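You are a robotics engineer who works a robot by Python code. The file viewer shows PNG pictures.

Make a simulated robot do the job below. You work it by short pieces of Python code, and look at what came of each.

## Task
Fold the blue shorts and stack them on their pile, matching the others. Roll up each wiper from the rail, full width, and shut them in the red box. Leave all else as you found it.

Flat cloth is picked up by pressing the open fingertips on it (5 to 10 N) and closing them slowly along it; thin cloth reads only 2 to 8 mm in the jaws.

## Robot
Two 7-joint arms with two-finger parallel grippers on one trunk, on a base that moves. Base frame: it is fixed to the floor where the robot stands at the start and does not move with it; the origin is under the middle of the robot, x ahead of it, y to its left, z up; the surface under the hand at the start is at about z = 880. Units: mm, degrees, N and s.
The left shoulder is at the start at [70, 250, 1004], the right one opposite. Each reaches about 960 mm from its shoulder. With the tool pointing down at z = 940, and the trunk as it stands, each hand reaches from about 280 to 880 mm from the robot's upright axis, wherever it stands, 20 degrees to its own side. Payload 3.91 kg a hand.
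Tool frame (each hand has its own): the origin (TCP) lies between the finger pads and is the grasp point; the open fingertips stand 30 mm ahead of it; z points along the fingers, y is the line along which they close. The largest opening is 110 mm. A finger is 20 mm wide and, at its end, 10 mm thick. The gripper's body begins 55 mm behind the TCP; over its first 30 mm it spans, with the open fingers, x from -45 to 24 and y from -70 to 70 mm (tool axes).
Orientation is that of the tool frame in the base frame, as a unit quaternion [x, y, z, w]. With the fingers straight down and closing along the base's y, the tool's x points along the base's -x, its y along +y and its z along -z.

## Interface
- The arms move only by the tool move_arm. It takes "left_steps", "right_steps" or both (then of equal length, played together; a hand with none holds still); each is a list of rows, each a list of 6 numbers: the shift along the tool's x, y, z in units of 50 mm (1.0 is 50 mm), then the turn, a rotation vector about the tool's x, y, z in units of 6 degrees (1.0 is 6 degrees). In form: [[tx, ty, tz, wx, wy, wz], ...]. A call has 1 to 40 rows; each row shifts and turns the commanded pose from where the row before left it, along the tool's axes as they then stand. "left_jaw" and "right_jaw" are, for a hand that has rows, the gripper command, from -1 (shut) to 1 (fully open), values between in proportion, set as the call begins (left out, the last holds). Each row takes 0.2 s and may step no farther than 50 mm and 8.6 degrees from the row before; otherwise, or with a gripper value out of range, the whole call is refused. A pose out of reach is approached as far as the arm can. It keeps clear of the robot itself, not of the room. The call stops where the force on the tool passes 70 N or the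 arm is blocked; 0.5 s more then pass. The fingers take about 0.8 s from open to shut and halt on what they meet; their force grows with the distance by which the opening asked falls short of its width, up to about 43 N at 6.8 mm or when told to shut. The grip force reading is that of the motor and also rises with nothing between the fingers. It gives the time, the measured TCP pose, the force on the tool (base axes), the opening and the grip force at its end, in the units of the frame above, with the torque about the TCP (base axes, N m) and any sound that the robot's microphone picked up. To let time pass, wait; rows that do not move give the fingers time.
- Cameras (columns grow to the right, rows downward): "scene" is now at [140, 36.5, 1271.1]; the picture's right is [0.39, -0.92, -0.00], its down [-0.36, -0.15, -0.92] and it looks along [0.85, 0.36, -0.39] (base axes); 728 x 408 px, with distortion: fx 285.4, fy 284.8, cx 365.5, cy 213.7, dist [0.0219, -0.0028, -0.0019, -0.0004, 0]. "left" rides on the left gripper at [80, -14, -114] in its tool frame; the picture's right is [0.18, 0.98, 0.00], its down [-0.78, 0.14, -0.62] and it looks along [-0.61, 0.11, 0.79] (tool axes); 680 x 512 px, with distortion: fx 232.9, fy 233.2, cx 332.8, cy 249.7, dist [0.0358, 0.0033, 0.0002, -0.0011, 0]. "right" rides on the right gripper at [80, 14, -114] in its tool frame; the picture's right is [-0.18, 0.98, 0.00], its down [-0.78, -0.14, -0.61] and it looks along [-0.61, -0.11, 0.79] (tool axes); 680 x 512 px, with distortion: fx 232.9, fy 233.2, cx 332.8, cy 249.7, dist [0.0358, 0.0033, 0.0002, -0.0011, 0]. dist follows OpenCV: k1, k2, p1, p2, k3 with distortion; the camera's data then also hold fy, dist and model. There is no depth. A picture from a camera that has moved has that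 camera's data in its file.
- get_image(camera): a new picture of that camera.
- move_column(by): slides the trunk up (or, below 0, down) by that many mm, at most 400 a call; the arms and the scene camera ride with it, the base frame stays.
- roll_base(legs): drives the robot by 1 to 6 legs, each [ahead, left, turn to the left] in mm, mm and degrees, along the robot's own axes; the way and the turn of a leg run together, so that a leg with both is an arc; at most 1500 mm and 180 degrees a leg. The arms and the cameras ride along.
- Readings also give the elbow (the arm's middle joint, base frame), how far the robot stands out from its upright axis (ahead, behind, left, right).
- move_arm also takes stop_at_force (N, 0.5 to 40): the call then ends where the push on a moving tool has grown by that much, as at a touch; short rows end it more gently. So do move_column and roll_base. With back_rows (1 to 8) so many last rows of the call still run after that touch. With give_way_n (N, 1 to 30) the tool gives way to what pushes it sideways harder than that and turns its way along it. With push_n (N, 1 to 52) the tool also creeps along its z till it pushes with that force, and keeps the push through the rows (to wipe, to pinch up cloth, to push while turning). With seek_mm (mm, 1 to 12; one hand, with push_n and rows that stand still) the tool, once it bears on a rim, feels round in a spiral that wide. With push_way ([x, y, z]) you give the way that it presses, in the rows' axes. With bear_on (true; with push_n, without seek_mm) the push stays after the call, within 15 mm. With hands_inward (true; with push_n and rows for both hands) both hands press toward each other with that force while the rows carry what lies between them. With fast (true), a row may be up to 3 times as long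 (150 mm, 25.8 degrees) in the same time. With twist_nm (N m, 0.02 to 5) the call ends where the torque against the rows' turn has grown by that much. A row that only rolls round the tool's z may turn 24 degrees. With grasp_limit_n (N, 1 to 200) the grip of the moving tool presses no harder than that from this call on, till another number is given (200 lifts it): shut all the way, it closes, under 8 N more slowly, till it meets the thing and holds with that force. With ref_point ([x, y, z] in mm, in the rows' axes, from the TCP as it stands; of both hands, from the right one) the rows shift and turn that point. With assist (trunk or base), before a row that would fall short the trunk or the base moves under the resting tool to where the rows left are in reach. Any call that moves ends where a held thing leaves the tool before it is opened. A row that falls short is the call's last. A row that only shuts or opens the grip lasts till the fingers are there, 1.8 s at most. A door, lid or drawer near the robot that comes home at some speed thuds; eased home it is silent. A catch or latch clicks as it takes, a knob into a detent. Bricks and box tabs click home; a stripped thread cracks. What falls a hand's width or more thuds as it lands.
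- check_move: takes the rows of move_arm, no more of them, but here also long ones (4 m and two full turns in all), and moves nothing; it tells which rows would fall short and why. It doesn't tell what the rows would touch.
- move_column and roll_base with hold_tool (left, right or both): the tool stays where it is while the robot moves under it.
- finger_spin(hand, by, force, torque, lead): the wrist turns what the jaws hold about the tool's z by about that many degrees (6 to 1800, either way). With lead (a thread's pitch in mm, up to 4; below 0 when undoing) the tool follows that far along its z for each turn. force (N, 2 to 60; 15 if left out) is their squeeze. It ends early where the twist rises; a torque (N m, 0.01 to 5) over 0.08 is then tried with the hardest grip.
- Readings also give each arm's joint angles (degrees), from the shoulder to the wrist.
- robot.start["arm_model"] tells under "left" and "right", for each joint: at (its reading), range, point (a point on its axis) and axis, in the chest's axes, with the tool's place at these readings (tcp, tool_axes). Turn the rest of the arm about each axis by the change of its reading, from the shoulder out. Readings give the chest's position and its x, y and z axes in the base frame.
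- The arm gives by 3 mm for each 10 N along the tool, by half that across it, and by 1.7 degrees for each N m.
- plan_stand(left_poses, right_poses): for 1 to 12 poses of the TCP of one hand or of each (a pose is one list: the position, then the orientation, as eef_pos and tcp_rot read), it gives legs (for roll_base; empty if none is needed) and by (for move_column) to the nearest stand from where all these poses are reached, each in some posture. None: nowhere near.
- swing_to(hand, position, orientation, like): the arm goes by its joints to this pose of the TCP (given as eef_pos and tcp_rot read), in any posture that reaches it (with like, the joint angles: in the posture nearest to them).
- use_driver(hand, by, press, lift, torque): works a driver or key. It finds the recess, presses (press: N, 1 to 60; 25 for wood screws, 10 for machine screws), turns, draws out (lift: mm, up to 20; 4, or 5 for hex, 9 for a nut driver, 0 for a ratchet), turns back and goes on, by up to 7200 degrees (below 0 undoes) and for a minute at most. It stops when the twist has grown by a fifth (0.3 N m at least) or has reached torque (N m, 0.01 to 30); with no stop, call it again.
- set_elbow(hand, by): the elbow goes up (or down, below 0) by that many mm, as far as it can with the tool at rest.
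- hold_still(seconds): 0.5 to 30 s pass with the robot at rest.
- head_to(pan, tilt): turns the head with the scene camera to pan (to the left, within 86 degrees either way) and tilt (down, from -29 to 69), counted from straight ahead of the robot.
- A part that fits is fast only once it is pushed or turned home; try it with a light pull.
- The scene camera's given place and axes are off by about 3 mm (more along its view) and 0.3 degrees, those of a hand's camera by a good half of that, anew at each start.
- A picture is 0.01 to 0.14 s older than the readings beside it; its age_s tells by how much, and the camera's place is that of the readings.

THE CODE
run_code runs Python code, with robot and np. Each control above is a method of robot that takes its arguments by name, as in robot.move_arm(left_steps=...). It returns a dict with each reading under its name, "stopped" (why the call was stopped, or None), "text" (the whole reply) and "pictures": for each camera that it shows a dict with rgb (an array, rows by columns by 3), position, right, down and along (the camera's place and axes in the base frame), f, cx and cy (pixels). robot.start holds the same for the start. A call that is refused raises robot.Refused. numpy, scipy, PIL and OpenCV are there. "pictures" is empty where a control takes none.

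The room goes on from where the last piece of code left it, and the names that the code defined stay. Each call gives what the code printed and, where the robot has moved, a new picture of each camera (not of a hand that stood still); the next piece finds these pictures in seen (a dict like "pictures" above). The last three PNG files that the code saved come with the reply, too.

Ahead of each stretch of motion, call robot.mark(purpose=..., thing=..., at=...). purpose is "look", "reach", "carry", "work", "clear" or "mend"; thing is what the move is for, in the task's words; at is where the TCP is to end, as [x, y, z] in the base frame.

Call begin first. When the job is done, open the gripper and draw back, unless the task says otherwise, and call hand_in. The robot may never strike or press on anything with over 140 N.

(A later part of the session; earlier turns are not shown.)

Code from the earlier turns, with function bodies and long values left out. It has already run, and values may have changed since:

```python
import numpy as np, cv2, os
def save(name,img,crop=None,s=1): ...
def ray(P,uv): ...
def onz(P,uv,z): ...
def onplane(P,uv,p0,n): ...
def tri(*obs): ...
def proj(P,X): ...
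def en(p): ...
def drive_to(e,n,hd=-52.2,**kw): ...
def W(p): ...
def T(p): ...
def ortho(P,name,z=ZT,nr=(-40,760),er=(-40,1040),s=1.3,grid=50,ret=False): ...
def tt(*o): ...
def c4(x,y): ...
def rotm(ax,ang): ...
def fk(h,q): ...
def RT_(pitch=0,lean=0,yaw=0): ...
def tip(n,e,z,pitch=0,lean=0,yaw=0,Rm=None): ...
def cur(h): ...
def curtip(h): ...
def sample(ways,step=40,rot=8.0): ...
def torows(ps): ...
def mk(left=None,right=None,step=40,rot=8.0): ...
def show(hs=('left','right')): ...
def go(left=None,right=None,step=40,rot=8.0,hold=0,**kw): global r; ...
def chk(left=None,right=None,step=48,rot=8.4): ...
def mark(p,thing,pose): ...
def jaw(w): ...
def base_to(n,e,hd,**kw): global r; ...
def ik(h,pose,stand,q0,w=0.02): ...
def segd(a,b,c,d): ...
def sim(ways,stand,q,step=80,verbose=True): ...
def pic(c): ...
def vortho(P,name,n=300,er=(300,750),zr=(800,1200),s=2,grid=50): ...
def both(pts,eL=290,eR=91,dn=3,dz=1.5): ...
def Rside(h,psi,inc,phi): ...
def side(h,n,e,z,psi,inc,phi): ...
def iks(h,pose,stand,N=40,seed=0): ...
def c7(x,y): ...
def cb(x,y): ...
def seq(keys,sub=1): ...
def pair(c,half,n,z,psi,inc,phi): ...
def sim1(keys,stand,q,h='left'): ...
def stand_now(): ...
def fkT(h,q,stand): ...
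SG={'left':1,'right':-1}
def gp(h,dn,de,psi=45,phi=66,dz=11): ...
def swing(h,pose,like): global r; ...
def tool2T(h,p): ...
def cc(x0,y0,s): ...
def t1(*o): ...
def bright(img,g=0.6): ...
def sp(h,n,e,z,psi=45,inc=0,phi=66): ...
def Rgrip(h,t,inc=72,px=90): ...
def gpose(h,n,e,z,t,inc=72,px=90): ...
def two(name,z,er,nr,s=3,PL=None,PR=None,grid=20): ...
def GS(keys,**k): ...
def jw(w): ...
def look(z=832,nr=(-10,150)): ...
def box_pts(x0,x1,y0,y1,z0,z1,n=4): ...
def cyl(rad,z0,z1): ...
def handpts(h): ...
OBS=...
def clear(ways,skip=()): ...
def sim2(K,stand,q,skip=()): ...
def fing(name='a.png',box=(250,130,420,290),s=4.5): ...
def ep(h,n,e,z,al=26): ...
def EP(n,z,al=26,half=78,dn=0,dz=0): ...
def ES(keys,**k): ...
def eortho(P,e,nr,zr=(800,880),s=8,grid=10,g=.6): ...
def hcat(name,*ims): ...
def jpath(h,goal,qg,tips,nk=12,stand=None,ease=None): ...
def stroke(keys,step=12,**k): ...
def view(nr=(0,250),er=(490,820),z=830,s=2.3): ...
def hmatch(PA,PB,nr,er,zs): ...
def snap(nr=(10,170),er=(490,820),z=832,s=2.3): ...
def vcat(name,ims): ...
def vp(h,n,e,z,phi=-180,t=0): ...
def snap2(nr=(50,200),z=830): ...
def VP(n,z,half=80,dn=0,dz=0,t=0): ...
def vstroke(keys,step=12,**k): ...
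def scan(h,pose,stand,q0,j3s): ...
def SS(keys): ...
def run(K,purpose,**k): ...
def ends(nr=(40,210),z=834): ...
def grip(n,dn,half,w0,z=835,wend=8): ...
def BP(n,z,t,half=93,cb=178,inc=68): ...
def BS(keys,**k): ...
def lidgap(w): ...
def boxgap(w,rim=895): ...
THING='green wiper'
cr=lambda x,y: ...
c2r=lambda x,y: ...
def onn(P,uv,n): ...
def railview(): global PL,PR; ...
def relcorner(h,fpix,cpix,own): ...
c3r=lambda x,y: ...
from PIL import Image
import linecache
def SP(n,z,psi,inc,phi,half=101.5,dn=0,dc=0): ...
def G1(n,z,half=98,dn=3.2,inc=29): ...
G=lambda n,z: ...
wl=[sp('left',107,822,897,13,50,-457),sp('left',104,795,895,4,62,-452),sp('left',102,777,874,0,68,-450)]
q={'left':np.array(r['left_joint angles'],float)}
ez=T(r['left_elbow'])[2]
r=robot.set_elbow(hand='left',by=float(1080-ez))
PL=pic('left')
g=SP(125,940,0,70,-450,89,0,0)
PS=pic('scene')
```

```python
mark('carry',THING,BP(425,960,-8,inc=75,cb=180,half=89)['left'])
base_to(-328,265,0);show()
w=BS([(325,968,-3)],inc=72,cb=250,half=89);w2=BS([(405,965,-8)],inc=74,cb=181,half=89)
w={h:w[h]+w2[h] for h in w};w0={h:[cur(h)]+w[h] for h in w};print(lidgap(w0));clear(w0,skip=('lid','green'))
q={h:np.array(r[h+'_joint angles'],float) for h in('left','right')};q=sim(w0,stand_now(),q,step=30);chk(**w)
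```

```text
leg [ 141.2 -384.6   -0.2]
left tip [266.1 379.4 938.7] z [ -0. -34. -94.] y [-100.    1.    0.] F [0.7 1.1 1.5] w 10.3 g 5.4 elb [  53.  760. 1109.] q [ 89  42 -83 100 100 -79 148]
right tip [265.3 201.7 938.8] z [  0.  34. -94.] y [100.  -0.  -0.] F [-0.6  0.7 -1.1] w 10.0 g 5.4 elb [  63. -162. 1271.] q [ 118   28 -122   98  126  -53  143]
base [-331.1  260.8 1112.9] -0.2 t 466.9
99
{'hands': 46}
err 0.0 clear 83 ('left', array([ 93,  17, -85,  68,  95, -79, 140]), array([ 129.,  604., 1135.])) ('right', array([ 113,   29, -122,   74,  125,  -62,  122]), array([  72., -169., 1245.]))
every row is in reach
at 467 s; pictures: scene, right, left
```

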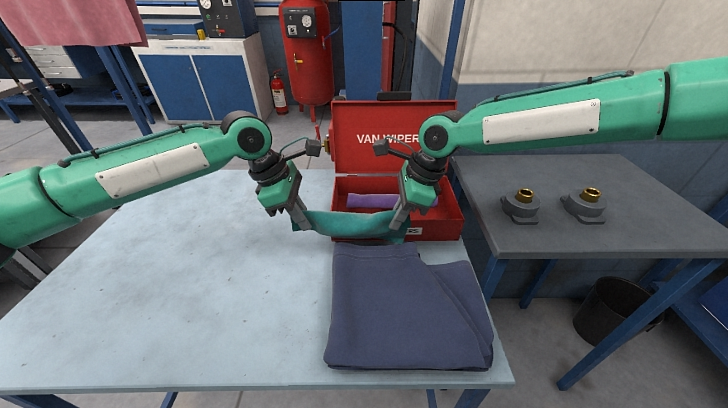

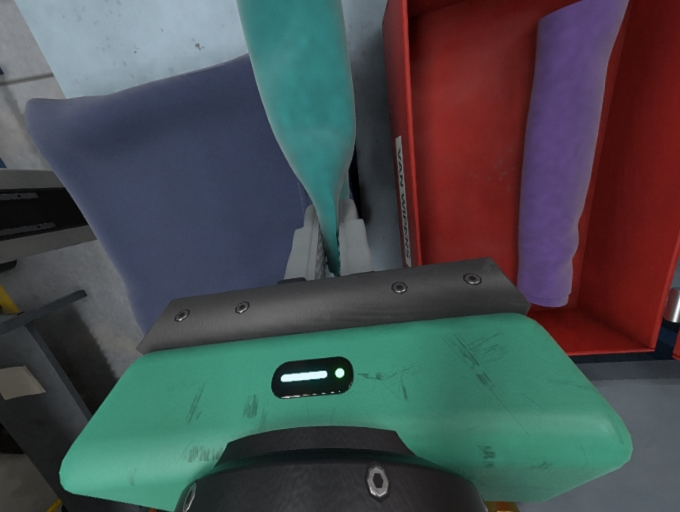

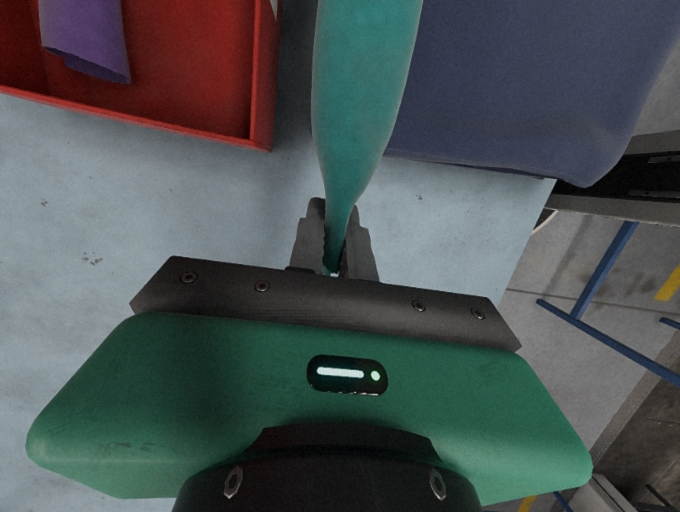

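```python
go(**w,step=35);show()
PL=pic('left');PR=pic('right')
vcat('t.png',[ (lambda a,b:(lambda im:(im.paste(a,(0,0)),im.paste(b,(a.width+6,0)),im)[2])(Image.new('RGB',(a.width+b.width+6,a.height))))(ortho(PL,None,z=z,er=(180,360),nr=(320,550),s=3,grid=20,ret=True),ortho(PR,None,z=z,er=(0,180),nr=(320,550),s=3,grid=20,ret=True)) for z in (838,)])
hcat('u.png',ortho(PL,None,z=894,er=(180,360),nr=(320,550),s=3,grid=20,ret=True),ortho(PR,None,z=894,er=(0,180),nr=(320,550),s=3,grid=20,ret=True))
```

```text
left tip [403.8 270.4 965.6] z [ 13. -28. -95.] y [-99.  -0. -14.] F [0.7 0.9 1.2] w 10.0 g 4.7 elb [ 127.  608. 1134.] q [ 93  17 -84  69  94 -80 141]
right tip [404.4  93.  966.4] z [ 13.  28. -95.] y [99.  1. 14.] F [-0.6  1.1 -0.9] w 10.0 g 5.0 elb [  68. -171. 1247.] q [ 114   29 -121   74  125  -62  122]
base [-331.2  261.1 1113.2] -0.1 t 468.6
  > left joints allow a turn about the tool's z of: [310.0, -30.0]
  > right joints allow a turn about the tool's z of: [60.0, -300.0]
at 469 s; pictures: scene, right, left, t.png, u.png
```

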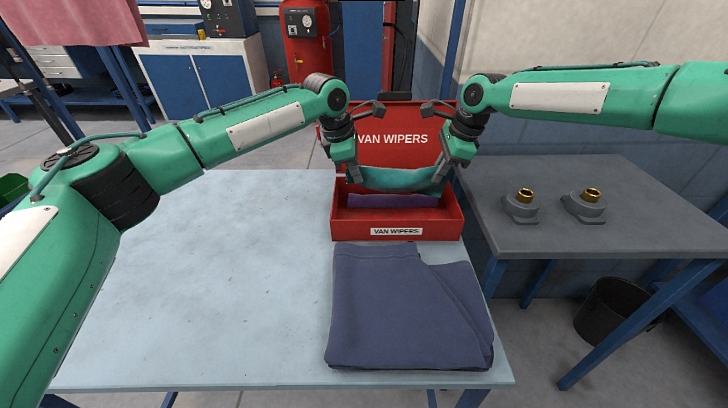

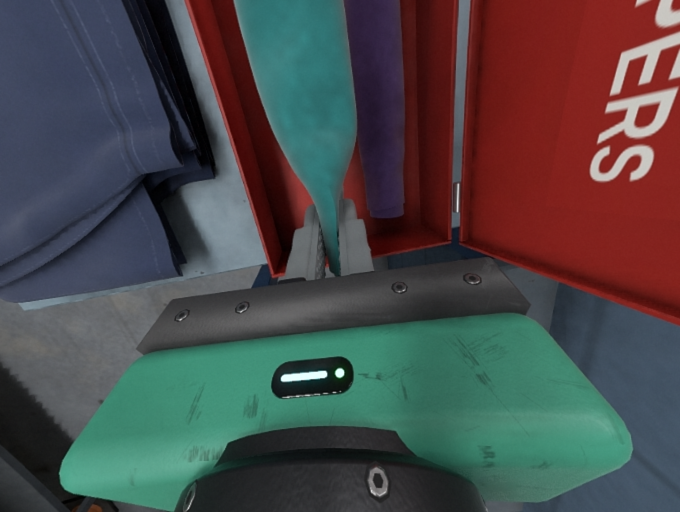

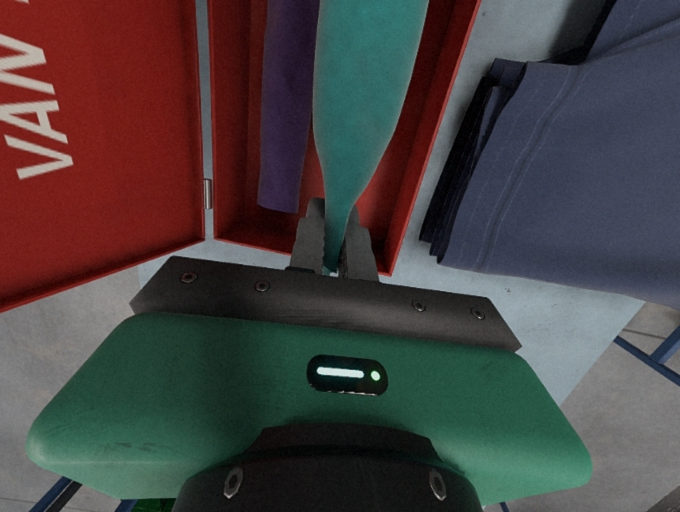

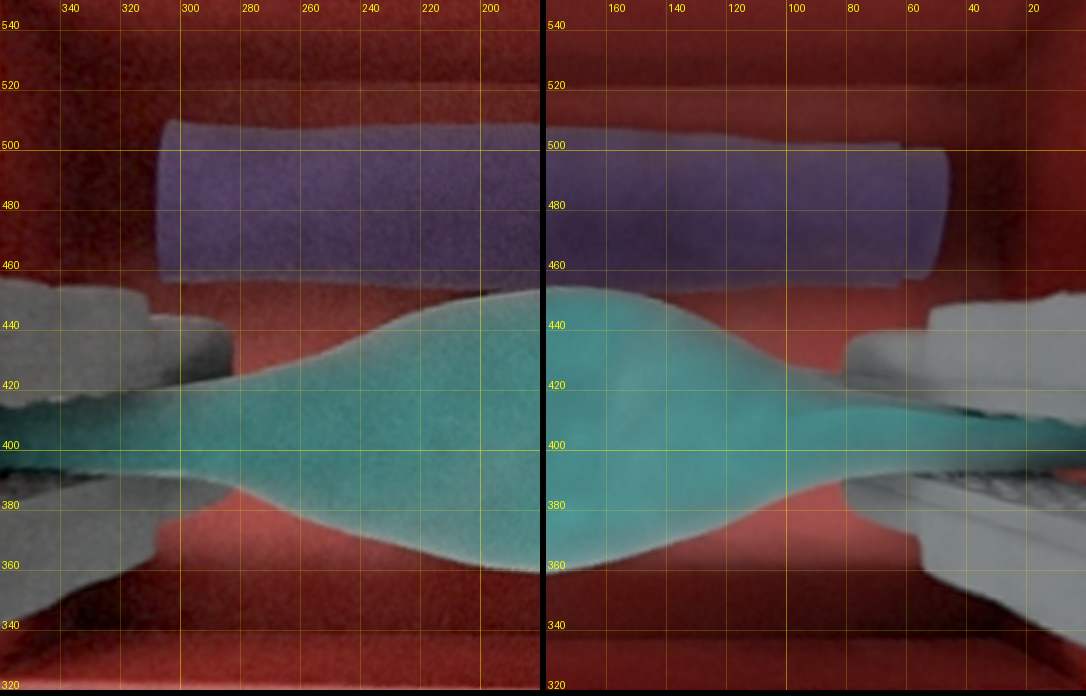

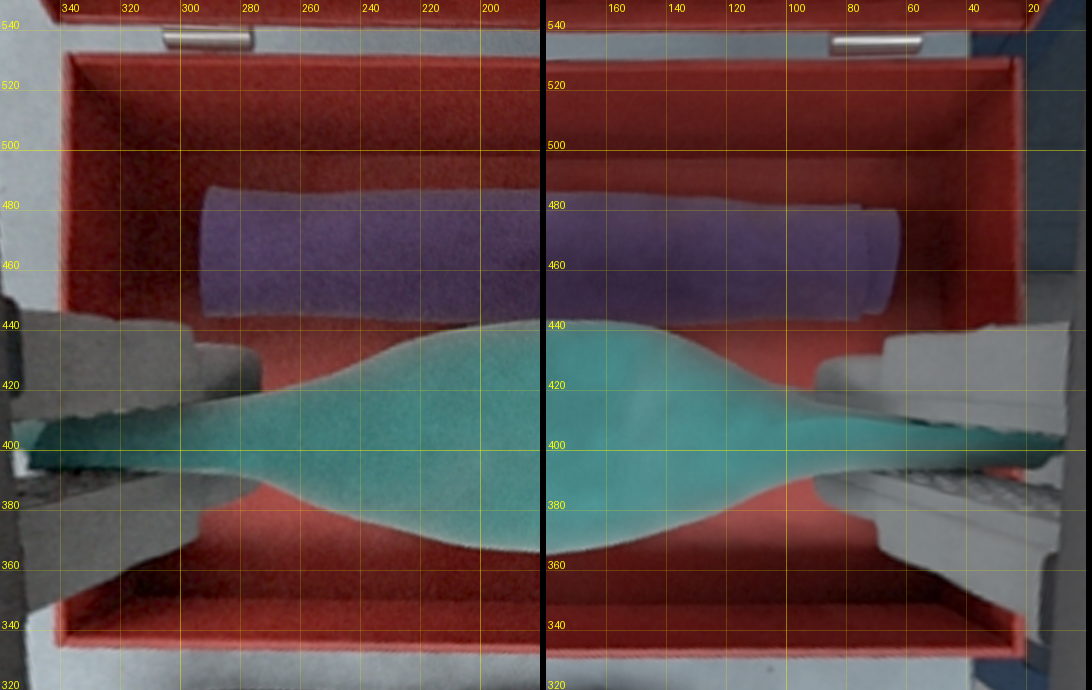

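```python
kw=dict(inc=75,cb=180,half=89)
w=BS([(430,925,-9),(438,874,-9)],**kw);w2=BS([(434,852,-7),(429,835,-3)],**kw)
w0={h:[cur(h)]+w[h]+w2[h] for h in w};print(lidgap(w0),boxgap(w0));clear(w0,skip=('lid','green','box'));chk(**{h:w[h]+w2[h] for h in w})
mark('carry',THING,w2['left'][-1])
go(**w,step=25);go(**w2,step=10,stop_at_force=8);show()
save('b.png',bright(pic('scene')['rgb']),(310,130,490,260),6);fing(box=(160,0,500,290),s=2.3)
```

```text
41 10
{'hands': 39}
every row is in reach
left tip [428.2 268.5 837.2] z [  5. -26. -97.] y [-100.   -0.   -5.] F [-0.2 -0.1  3.3] w 10.3 g 5.2 elb [ 133.  569. 1069.] q [ 84  12 -87  56  92 -75 132]
right tip [429.5  91.  837.1] z [  5.  26. -96.] y [100.  -0.   6.] F [ 0.4 -0.1  3.4] w 10.0 g 5.3 elb [ 105. -138. 1168.] q [ 100   24 -121   63  124  -60  116]
base [-331.1  261.  1112.8] -0.1 t 472.3
  > left joints allow a turn about the tool's z of: [300.0, -40.0]
  > right joints allow a turn about the tool's z of: [70.0, -290.0]
at 472 s; pictures: scene, right, left, b.png, a.png
```

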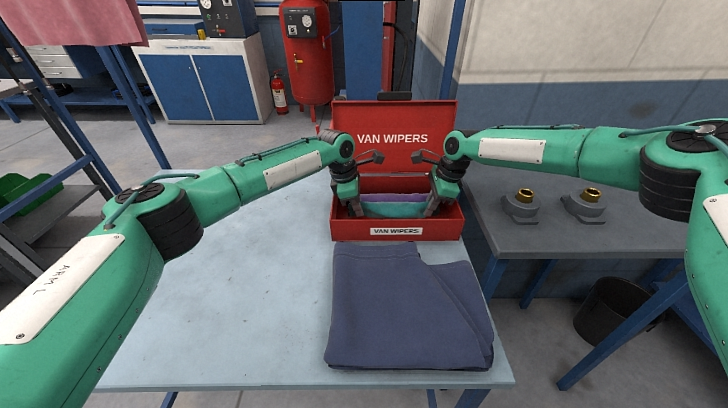

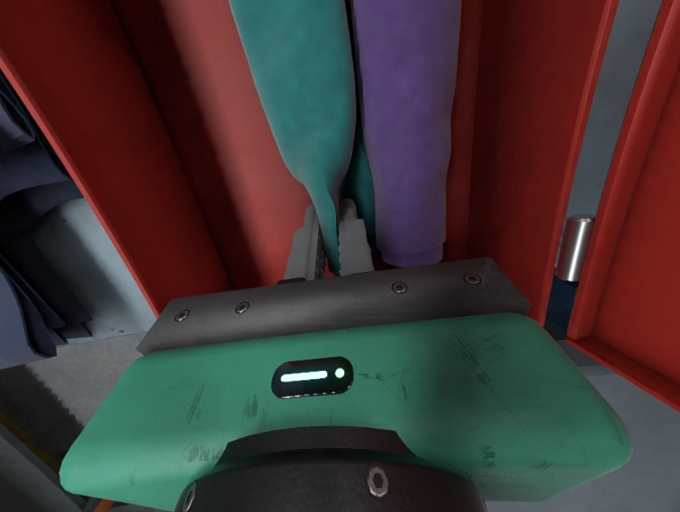

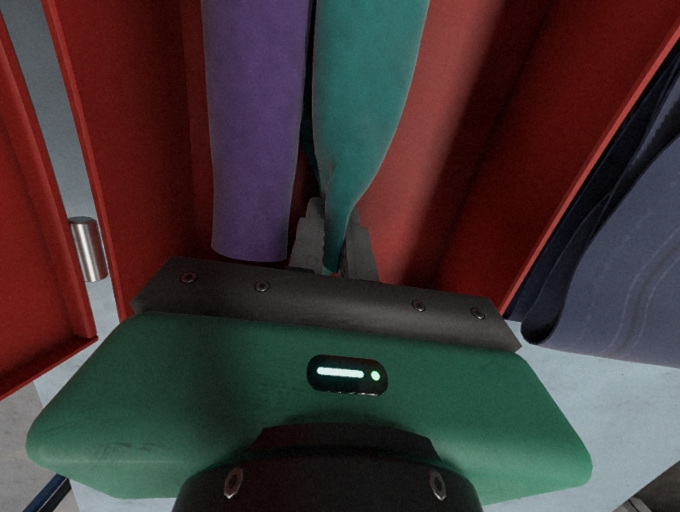

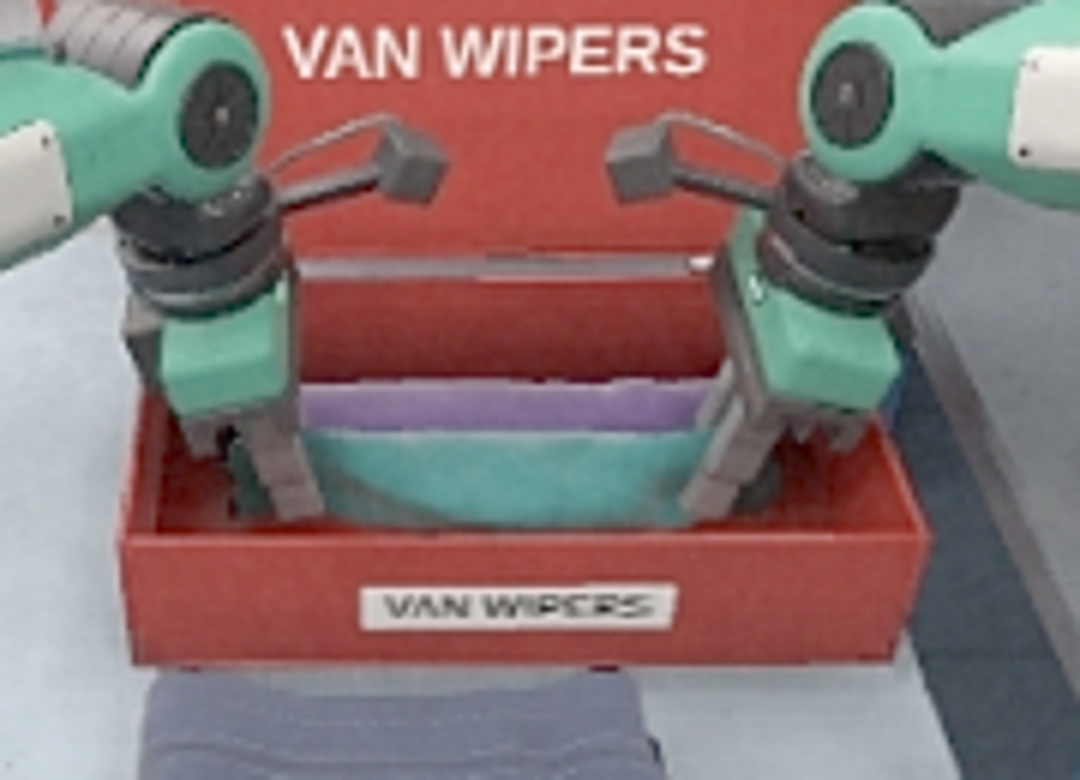

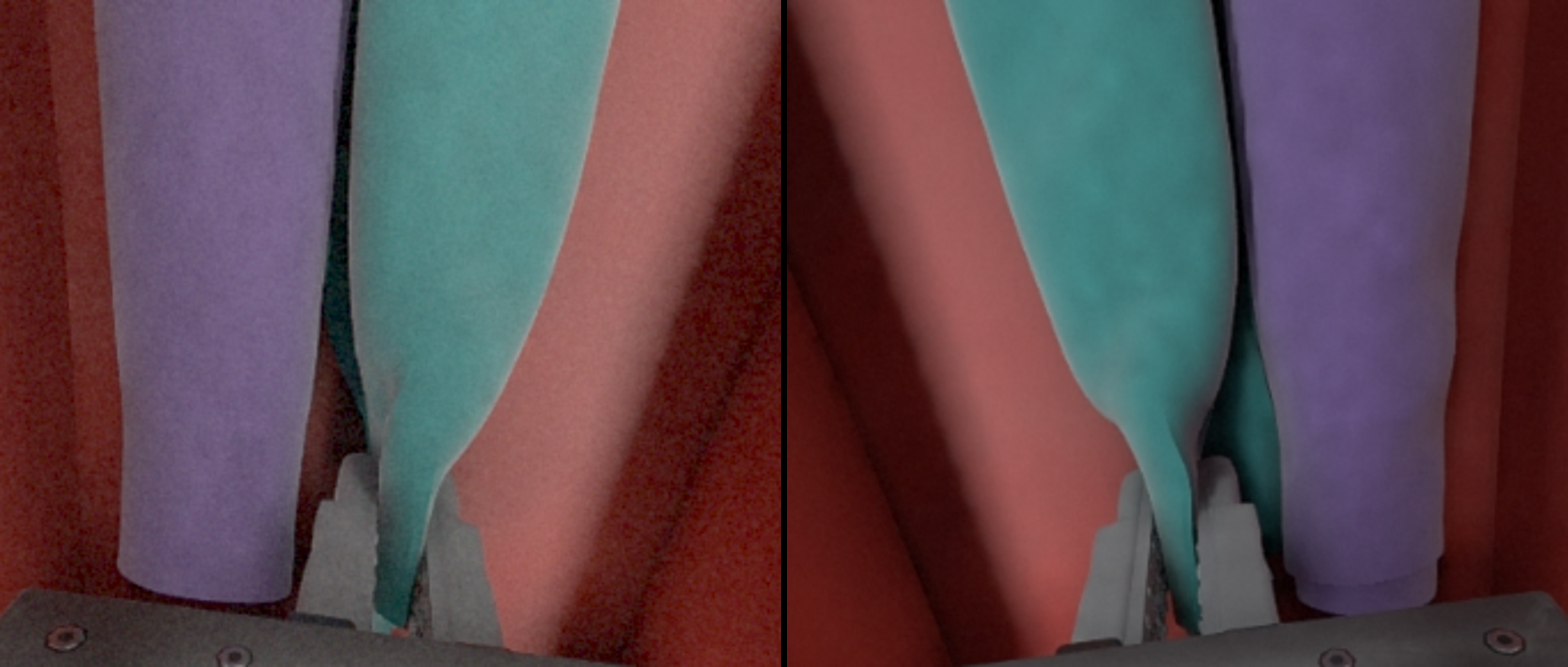

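```python
mark('clear',THING,BP(400,968,-8,**kw)['left'])
w=BS([(429,839,-3)],**kw);go(**w,step=4,hold=1,**jw(52))
w=BS([(428,872,-4),(420,920,-6),(400,968,-8)],**kw);go(**w,step=22);show()
save('b.png',bright(pic('scene')['rgb']),(310,130,490,260),6)
PL=pic('left');PR=pic('right')
hcat('t.png',ortho(PL,None,z=838,er=(170,360),nr=(320,550),s=3.5,grid=20,ret=True),ortho(PR,None,z=838,er=(0,190),nr=(320,550),s=3.5,grid=20,ret=True))
```

```text
left tip [399.8 269.4 967.6] z [ 13. -26. -96.] y [-99.   0. -14.] F [ 0.2 -0.1 -0.3] w 52.1 g 0.0 elb [ 126.  607. 1139.] q [ 94  17 -86  69  94 -80 141]
right tip [399.5  91.6 967. ] z [ 13.  26. -96.] y [99.  0. 14.] F [ 0.2 -0.  -0.3] w 51.6 g 0.0 elb [  65. -171. 1250.] q [ 114   29 -122   76  124  -62  124]
base [-331.2  261.  1111. ] -0.1 t 475.1
  > left joints allow a turn about the tool's z of: [310.0, -30.0]
  > right joints allow a turn about the tool's z of: [60.0, -300.0]
at 475 s; pictures: scene, right, left, b.png, t.png
```

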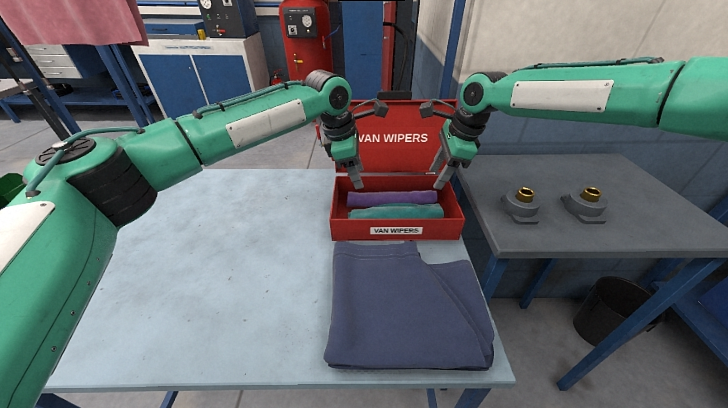

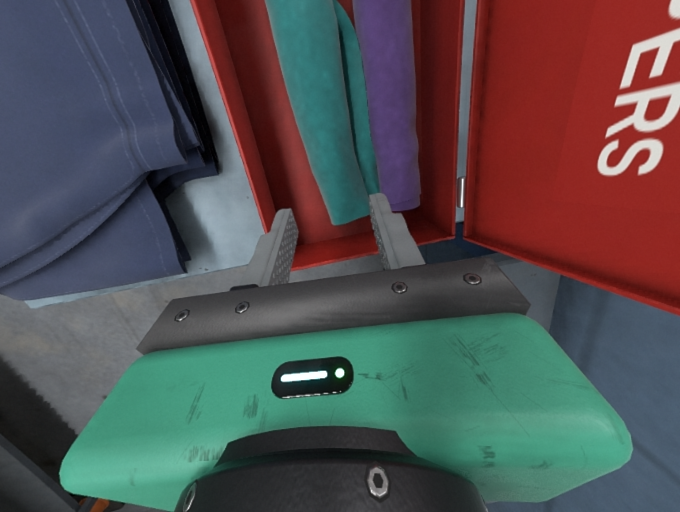

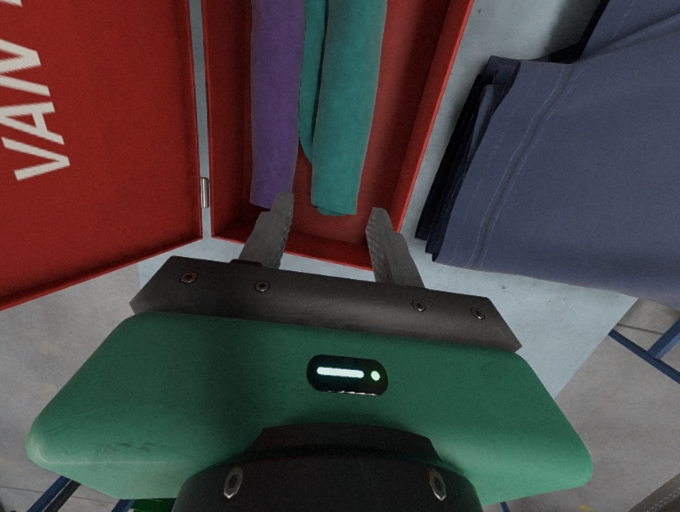

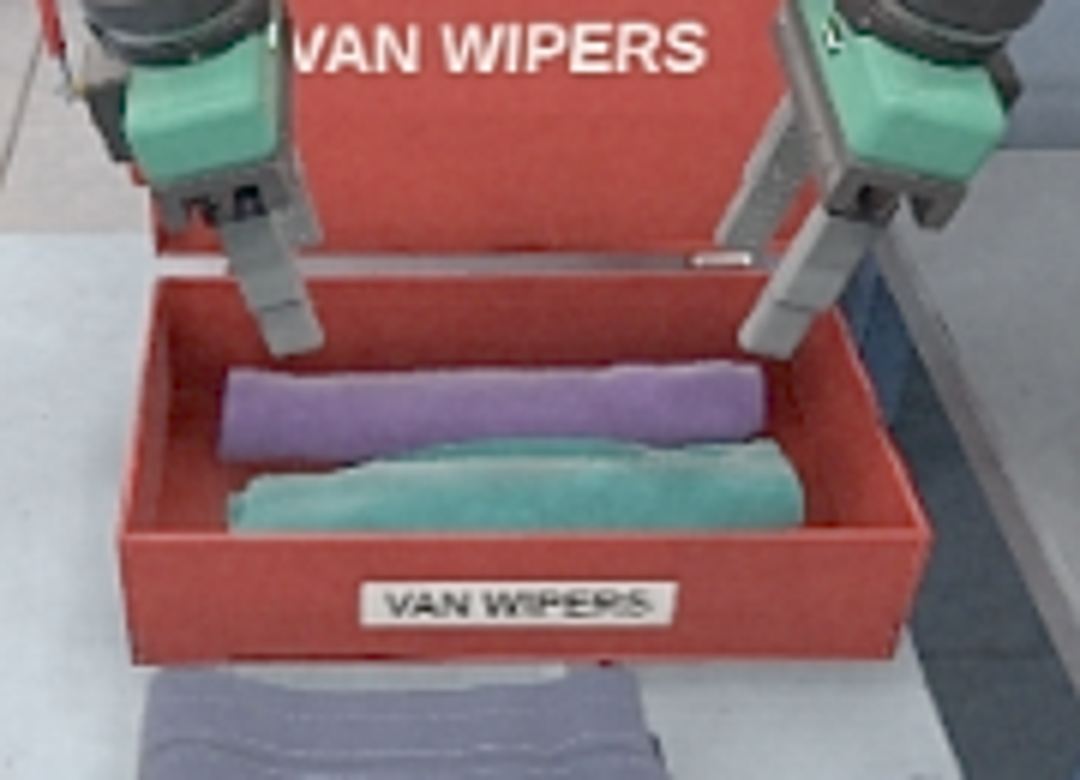

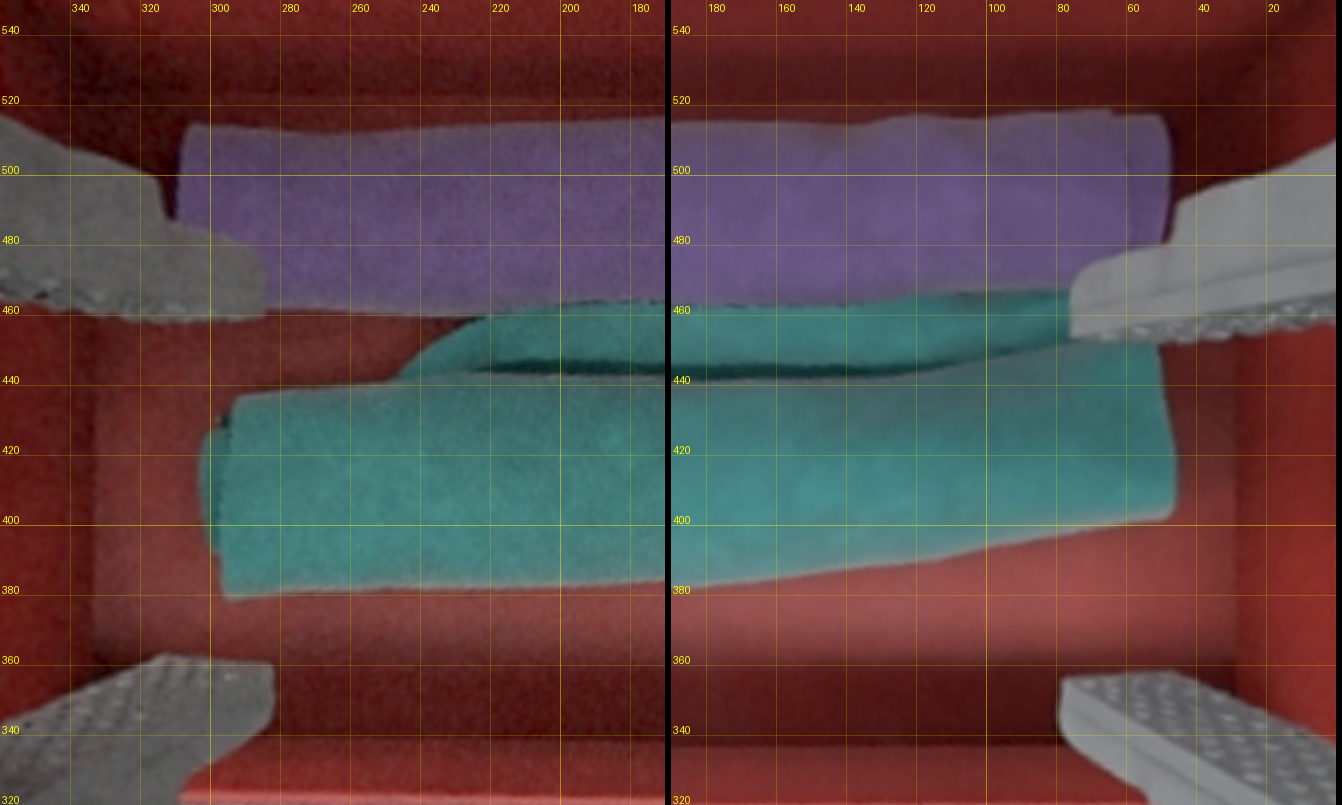

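```python
def NP(nl,nr,z,t,inc=73,half=84): return dict(left=gpose('left',nl,178+half,z,t,inc),right=gpose('right',nr,178-half,z,t,inc))
def NS(keys):
    ps=[NP(*k) for k in keys];return {h:[p[h] for p in ps] for h in('left','right')}
wa=NS([(372,384,915,-2),(365,380,846,0)]);wb=NS([(392,399,846,0)]);wc=NS([(383,391,875,-2),(365,368,965,-6)])
w0={h:[cur(h)]+wa[h]+wb[h]+wc[h] for h in wa};print(lidgap(w0),boxgap(w0));clear(w0,skip=('lid','green','box'));chk(**{h:v[1:] for h,v in w0.items()})
```

```text
69 21
{'pile': (48, 'left', 10, 21), 'hands': 39}
every row is in reach
at 475 s; pictures: scene
```

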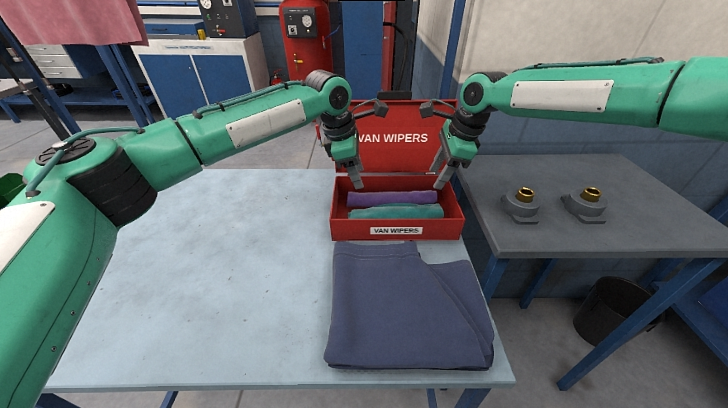

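```python
wa=NS([(372,384,915,-2),(364,379,836,0)]);wb=NS([(392,400,837,0)]);wc=NS([(382,391,872,-2),(368,370,965,-6)])
w0={h:[cur(h)]+wa[h]+wb[h]+wc[h] for h in wa};print(lidgap(w0),boxgap(w0))
mark('mend',THING,wb['left'][-1])
go(**wa,step=22,**jw(1));print(r['left_ft_force'],r['right_ft_force'],r['left_grip_width'])
go(**wb,step=8,stop_at_force=6);print(r['stopped'],r['left_ft_force'],r['right_ft_force'])
mark('clear',THING,wc['left'][-1])
go(**wc,step=25);show()
PL=pic('left');PR=pic('right')
hcat('t.png',ortho(PL,None,z=838,er=(170,360),nr=(320,550),s=3.5,grid=20,ret=True),ortho(PR,None,z=838,er=(0,190),nr=(320,550),s=3.5,grid=20,ret=True))
save('b.png',bright(pic('scene')['rgb']),(310,130,490,260),6)
```

```text
68 11
[-0.3, 0.1, 0.2] [-0.2, -0.2, 0.1] 0.0
None [-0.4, 0.0, 0.0] [-0.1, 0.3, 0.1]
left tip [368.5 262.8 965.7] z [ 10. -29. -95.] y [-100.   -0.  -10.] F [ 0.3 -0.2 -0.3] w 0.0 g 32.8 elb [ 123.  622. 1134.] q [ 93  19 -85  75  96 -80 146]
right tip [369.5  93.6 965.2] z [ 10.  29. -95.] y [99.  0. 10.] F [-0.2  0.  -0.1] w 0.0 g 33.2 elb [  55. -189. 1254.] q [ 116   32 -122   82  125  -62  126]
base [-331.2  261.1 1112.9] -0.1 t 480.3
  > left joints allow a turn about the tool's z of: [310.0, -30.0]
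  > right joints allow a turn about the tool's z of: [60.0, -300.0]
at 480 s; pictures: scene, right, left, t.png, b.png
```

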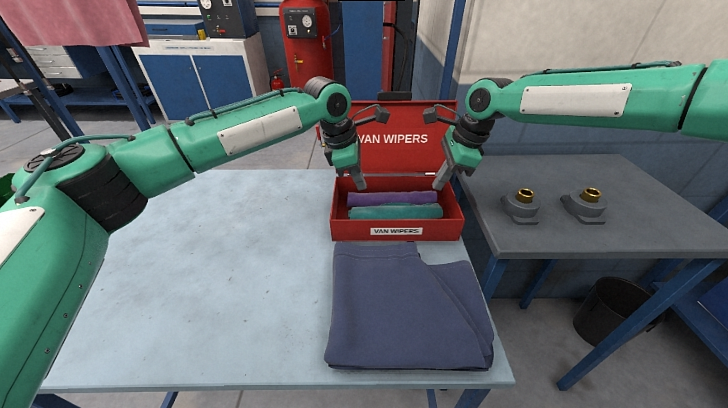

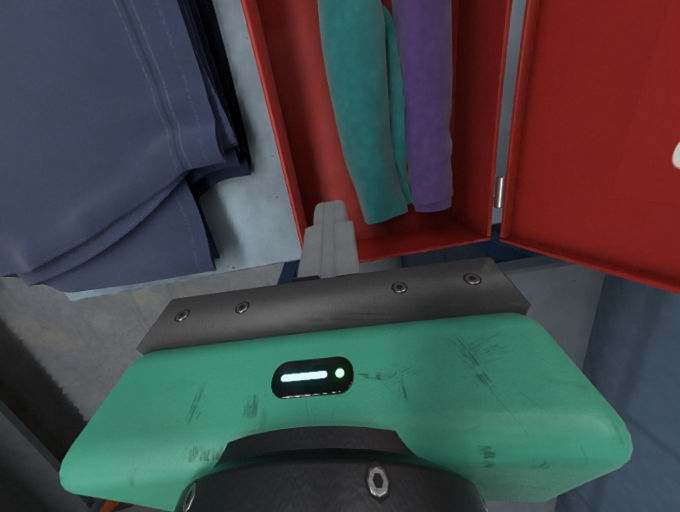

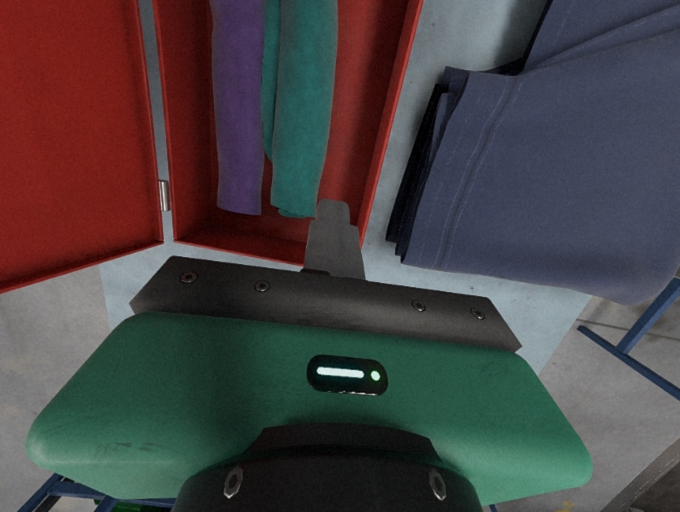

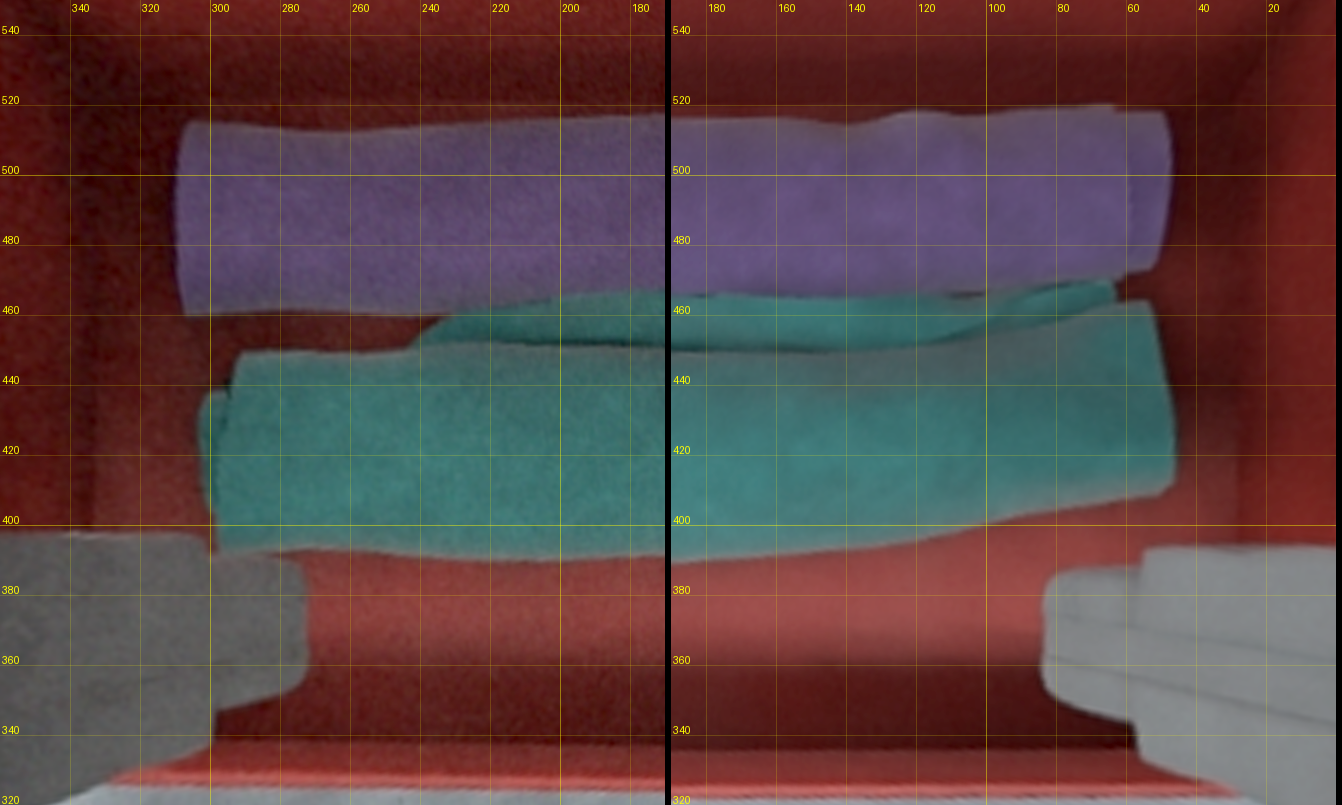

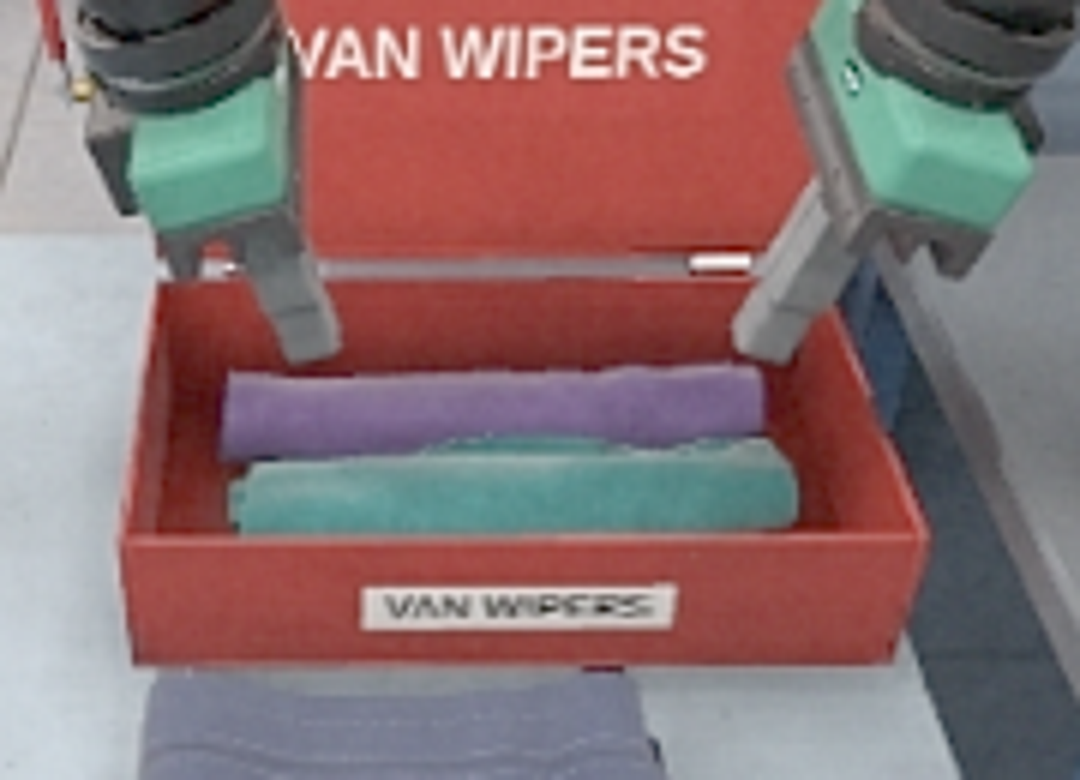

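```python
THING='pink wiper';OBS.pop('green',None)
S=stand_now();print(S)
ways={};QQ={}
for h in('left','right'):
    goal=sp(h,S[0]+700,S[1]+SG[h]*132,1245,45,0,66)
    ways[h],QQ[h]=jpath(h,goal,[77,48,-52,106,-111,31,-139],[(325,S[1]+SG[h]*150-45,1075),(325,S[1]+SG[h]*175-10,1175)],nk=24)
    print(h,[list(map(int,x)) for x in QQ[h][3::4]])
w0={h:[cur(h)]+ways[h] for h in ways};clear(w0);print(lidgap(w0))
q={h:np.array(r[h+'_joint angles'],float) for h in('left','right')}
for i in range(0,24,3):
    q=sim({h:w0[h][i:i+4] for h in w0},S,q,step=15)
a=mk(ways['left'],ways['right'],40,16);print(len(a['left_steps']))
chk(**ways)
```

```text
(np.float64(-327.0561914394757), np.float64(260.01841788824305), np.float64(-0.09597055268197607), np.float64(1112.9))
left [[90, 39, -81, 110, 61, -61, 98], [82, 53, -78, 123, 27, -43, 50], [75, 60, -74, 122, -7, -24, 3], [73, 62, -67, 116, -41, -6, -45], [74, 58, -59, 109, -75, 12, -92], [77, 48, -52, 106, -110, 31, -140]]
right [[116, 51, -112, 108, 86, -46, 81], [104, 63, -101, 121, 47, -31, 37], [93, 67, -91, 120, 8, -16, -7], [85, 66, -79, 114, -32, 0, -51], [80, 60, -64, 108, -71, 15, -96], [77, 48, -52, 106, -110, 31, -140]]
{'hands': 40}
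131
err 0.0 clear 77 ('left', array([ 95,  35, -87, 103,  72, -62, 111]), array([  78.,  722., 1147.])) ('right', array([ 122,   44, -122,  103,   99,  -46,   92]), array([  -2., -257., 1262.]))
err 0.0 clear 146 ('left', array([ 97,  48, -93, 119,  43, -46,  82]), array([  23.,  790., 1148.])) ('right', array([ 125,   55, -124,  117,   66,  -31,   66]), array([ -56., -310., 1242.]))
err 0.0 clear 216 ('left', array([ 98,  55, -99, 123,   9, -36,  57]), array([ -17.,  826., 1144.])) ('right', array([ 120,   62, -121,  122,   24,  -22,   45]), array([ -81., -336., 1206.]))
err 0.0 clear 265 ('left', array([  99,   60, -103,  122,  -26,  -28,   31]), array([ -46.,  846., 1143.])) ('right', array([ 112,   65, -113,  120,  -18,  -16,   24]), array([ -88., -346., 1174.]))
err 0.0 clear 307 ('left', array([ 103,   63, -106,  117,  -60,  -22,    4]), array([ -64.,  856., 1153.])) ('right', array([ 102,   66, -101,  116,  -63,   -9,    5]), array([ -86., -349., 1147.]))
err 0.0 clear 339 ('left', array([ 110,   62, -109,  112,  -91,  -16,  -25]), array([ -66.,  854., 1177.])) ('right', array([ 112,   64, -108,  111, -117,  -10,    1]), array([ -79., -341., 1180.]))
err 0.0 clear 319 ('left', array([ 114,   59, -108,  108, -115,   -7,  -59]), array([ -56.,  843., 1200.])) ('right', array([ 117,   59, -109,  107, -146,   -6,  -28]), array([ -60., -323., 1209.]))
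err 0.0 clear 255 ('left', array([ 117,   54, -106,  106, -142,    6,  -87]), array([ -33.,  820., 1226.])) ('right', array([ 121,   53, -110,  106, -164,    5,  -63]), array([ -37., -297., 1240.]))
31
every row is in reach
at 480 s; pictures: scene
```

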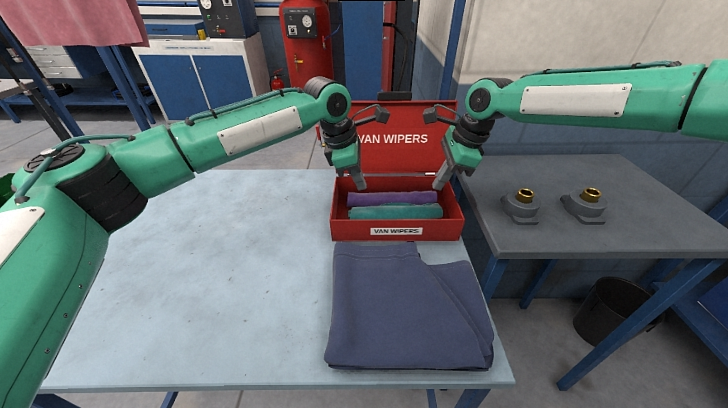

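```python
mark('reach',THING,sp('left',315,930,1245,45,0,66))
base_to(-385,803,0);show()
PS=pic('scene');vortho(PS,'v.png',n=462,er=(620,1020),zr=(1130,1360),s=3.5,grid=20)
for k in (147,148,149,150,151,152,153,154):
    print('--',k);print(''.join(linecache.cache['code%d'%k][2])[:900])
```

```text
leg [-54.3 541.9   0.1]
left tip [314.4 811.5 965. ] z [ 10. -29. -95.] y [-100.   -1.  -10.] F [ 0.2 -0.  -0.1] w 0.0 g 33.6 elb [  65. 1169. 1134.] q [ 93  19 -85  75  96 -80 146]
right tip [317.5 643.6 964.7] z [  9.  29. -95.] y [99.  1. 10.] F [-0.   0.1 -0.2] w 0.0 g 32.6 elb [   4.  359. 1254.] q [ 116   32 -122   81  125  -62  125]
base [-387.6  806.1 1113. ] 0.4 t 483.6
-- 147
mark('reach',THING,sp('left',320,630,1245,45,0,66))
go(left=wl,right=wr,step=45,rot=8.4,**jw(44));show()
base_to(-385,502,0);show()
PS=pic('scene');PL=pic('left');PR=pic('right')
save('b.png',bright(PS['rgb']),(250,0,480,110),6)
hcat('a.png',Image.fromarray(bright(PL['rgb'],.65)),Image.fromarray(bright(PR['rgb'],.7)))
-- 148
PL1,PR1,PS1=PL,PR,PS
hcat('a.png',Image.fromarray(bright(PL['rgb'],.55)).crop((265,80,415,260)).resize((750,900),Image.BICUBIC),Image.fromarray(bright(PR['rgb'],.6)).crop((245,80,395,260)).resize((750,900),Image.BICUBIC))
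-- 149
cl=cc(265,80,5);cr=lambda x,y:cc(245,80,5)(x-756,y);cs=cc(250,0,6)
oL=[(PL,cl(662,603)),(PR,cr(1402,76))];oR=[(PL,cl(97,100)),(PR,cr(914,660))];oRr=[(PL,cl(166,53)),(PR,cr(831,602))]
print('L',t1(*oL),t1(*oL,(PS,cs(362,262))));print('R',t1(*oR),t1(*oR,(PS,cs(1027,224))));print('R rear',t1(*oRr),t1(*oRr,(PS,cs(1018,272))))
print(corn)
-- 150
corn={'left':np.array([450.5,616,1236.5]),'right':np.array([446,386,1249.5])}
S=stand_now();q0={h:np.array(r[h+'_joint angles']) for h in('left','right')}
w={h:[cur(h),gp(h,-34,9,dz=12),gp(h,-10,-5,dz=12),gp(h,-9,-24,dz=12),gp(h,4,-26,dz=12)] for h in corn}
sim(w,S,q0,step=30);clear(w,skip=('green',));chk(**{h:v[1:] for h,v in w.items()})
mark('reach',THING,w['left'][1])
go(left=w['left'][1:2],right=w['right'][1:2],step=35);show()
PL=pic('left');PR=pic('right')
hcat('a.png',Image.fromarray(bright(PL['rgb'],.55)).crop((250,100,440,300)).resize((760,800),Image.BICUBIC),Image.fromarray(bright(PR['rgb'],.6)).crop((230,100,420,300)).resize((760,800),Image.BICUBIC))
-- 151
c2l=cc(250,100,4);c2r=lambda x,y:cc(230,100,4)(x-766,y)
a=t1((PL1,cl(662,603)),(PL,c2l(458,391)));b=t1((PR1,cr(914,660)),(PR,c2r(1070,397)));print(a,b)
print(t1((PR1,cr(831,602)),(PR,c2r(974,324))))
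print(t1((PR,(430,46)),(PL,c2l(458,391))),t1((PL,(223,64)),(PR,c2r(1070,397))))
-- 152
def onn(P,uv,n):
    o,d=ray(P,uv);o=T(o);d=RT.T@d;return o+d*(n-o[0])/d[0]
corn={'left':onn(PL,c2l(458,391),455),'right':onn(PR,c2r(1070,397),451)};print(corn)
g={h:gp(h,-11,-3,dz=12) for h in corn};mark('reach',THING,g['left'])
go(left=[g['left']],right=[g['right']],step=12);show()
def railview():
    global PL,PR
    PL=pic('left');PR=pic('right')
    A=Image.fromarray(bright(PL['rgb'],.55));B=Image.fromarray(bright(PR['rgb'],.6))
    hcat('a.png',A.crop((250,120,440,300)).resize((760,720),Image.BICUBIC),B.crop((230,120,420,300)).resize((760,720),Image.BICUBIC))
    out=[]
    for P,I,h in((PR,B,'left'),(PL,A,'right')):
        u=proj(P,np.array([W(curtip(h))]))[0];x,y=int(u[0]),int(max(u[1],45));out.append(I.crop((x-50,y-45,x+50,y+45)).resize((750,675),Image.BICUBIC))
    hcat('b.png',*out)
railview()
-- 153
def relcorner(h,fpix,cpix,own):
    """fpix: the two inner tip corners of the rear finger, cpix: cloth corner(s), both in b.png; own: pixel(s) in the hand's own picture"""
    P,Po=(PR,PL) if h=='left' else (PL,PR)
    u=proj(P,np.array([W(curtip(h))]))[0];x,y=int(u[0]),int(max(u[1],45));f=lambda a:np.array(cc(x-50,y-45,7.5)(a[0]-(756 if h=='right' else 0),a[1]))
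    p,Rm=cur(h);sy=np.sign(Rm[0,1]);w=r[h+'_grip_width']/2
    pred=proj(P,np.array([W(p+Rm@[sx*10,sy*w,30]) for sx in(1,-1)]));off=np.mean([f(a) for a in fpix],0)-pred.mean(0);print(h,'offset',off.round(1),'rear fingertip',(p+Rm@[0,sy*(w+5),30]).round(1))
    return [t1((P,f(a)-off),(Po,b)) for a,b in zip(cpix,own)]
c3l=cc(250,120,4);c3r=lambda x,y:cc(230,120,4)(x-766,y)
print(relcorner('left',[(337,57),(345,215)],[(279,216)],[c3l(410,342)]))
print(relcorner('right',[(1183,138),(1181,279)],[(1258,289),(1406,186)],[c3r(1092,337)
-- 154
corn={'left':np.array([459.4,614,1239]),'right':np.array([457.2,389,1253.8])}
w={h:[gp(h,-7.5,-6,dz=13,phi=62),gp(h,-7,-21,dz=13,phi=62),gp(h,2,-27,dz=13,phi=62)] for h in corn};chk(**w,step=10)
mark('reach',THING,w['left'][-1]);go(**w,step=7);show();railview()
at 484 s; pictures: scene, right, left, v.png
```

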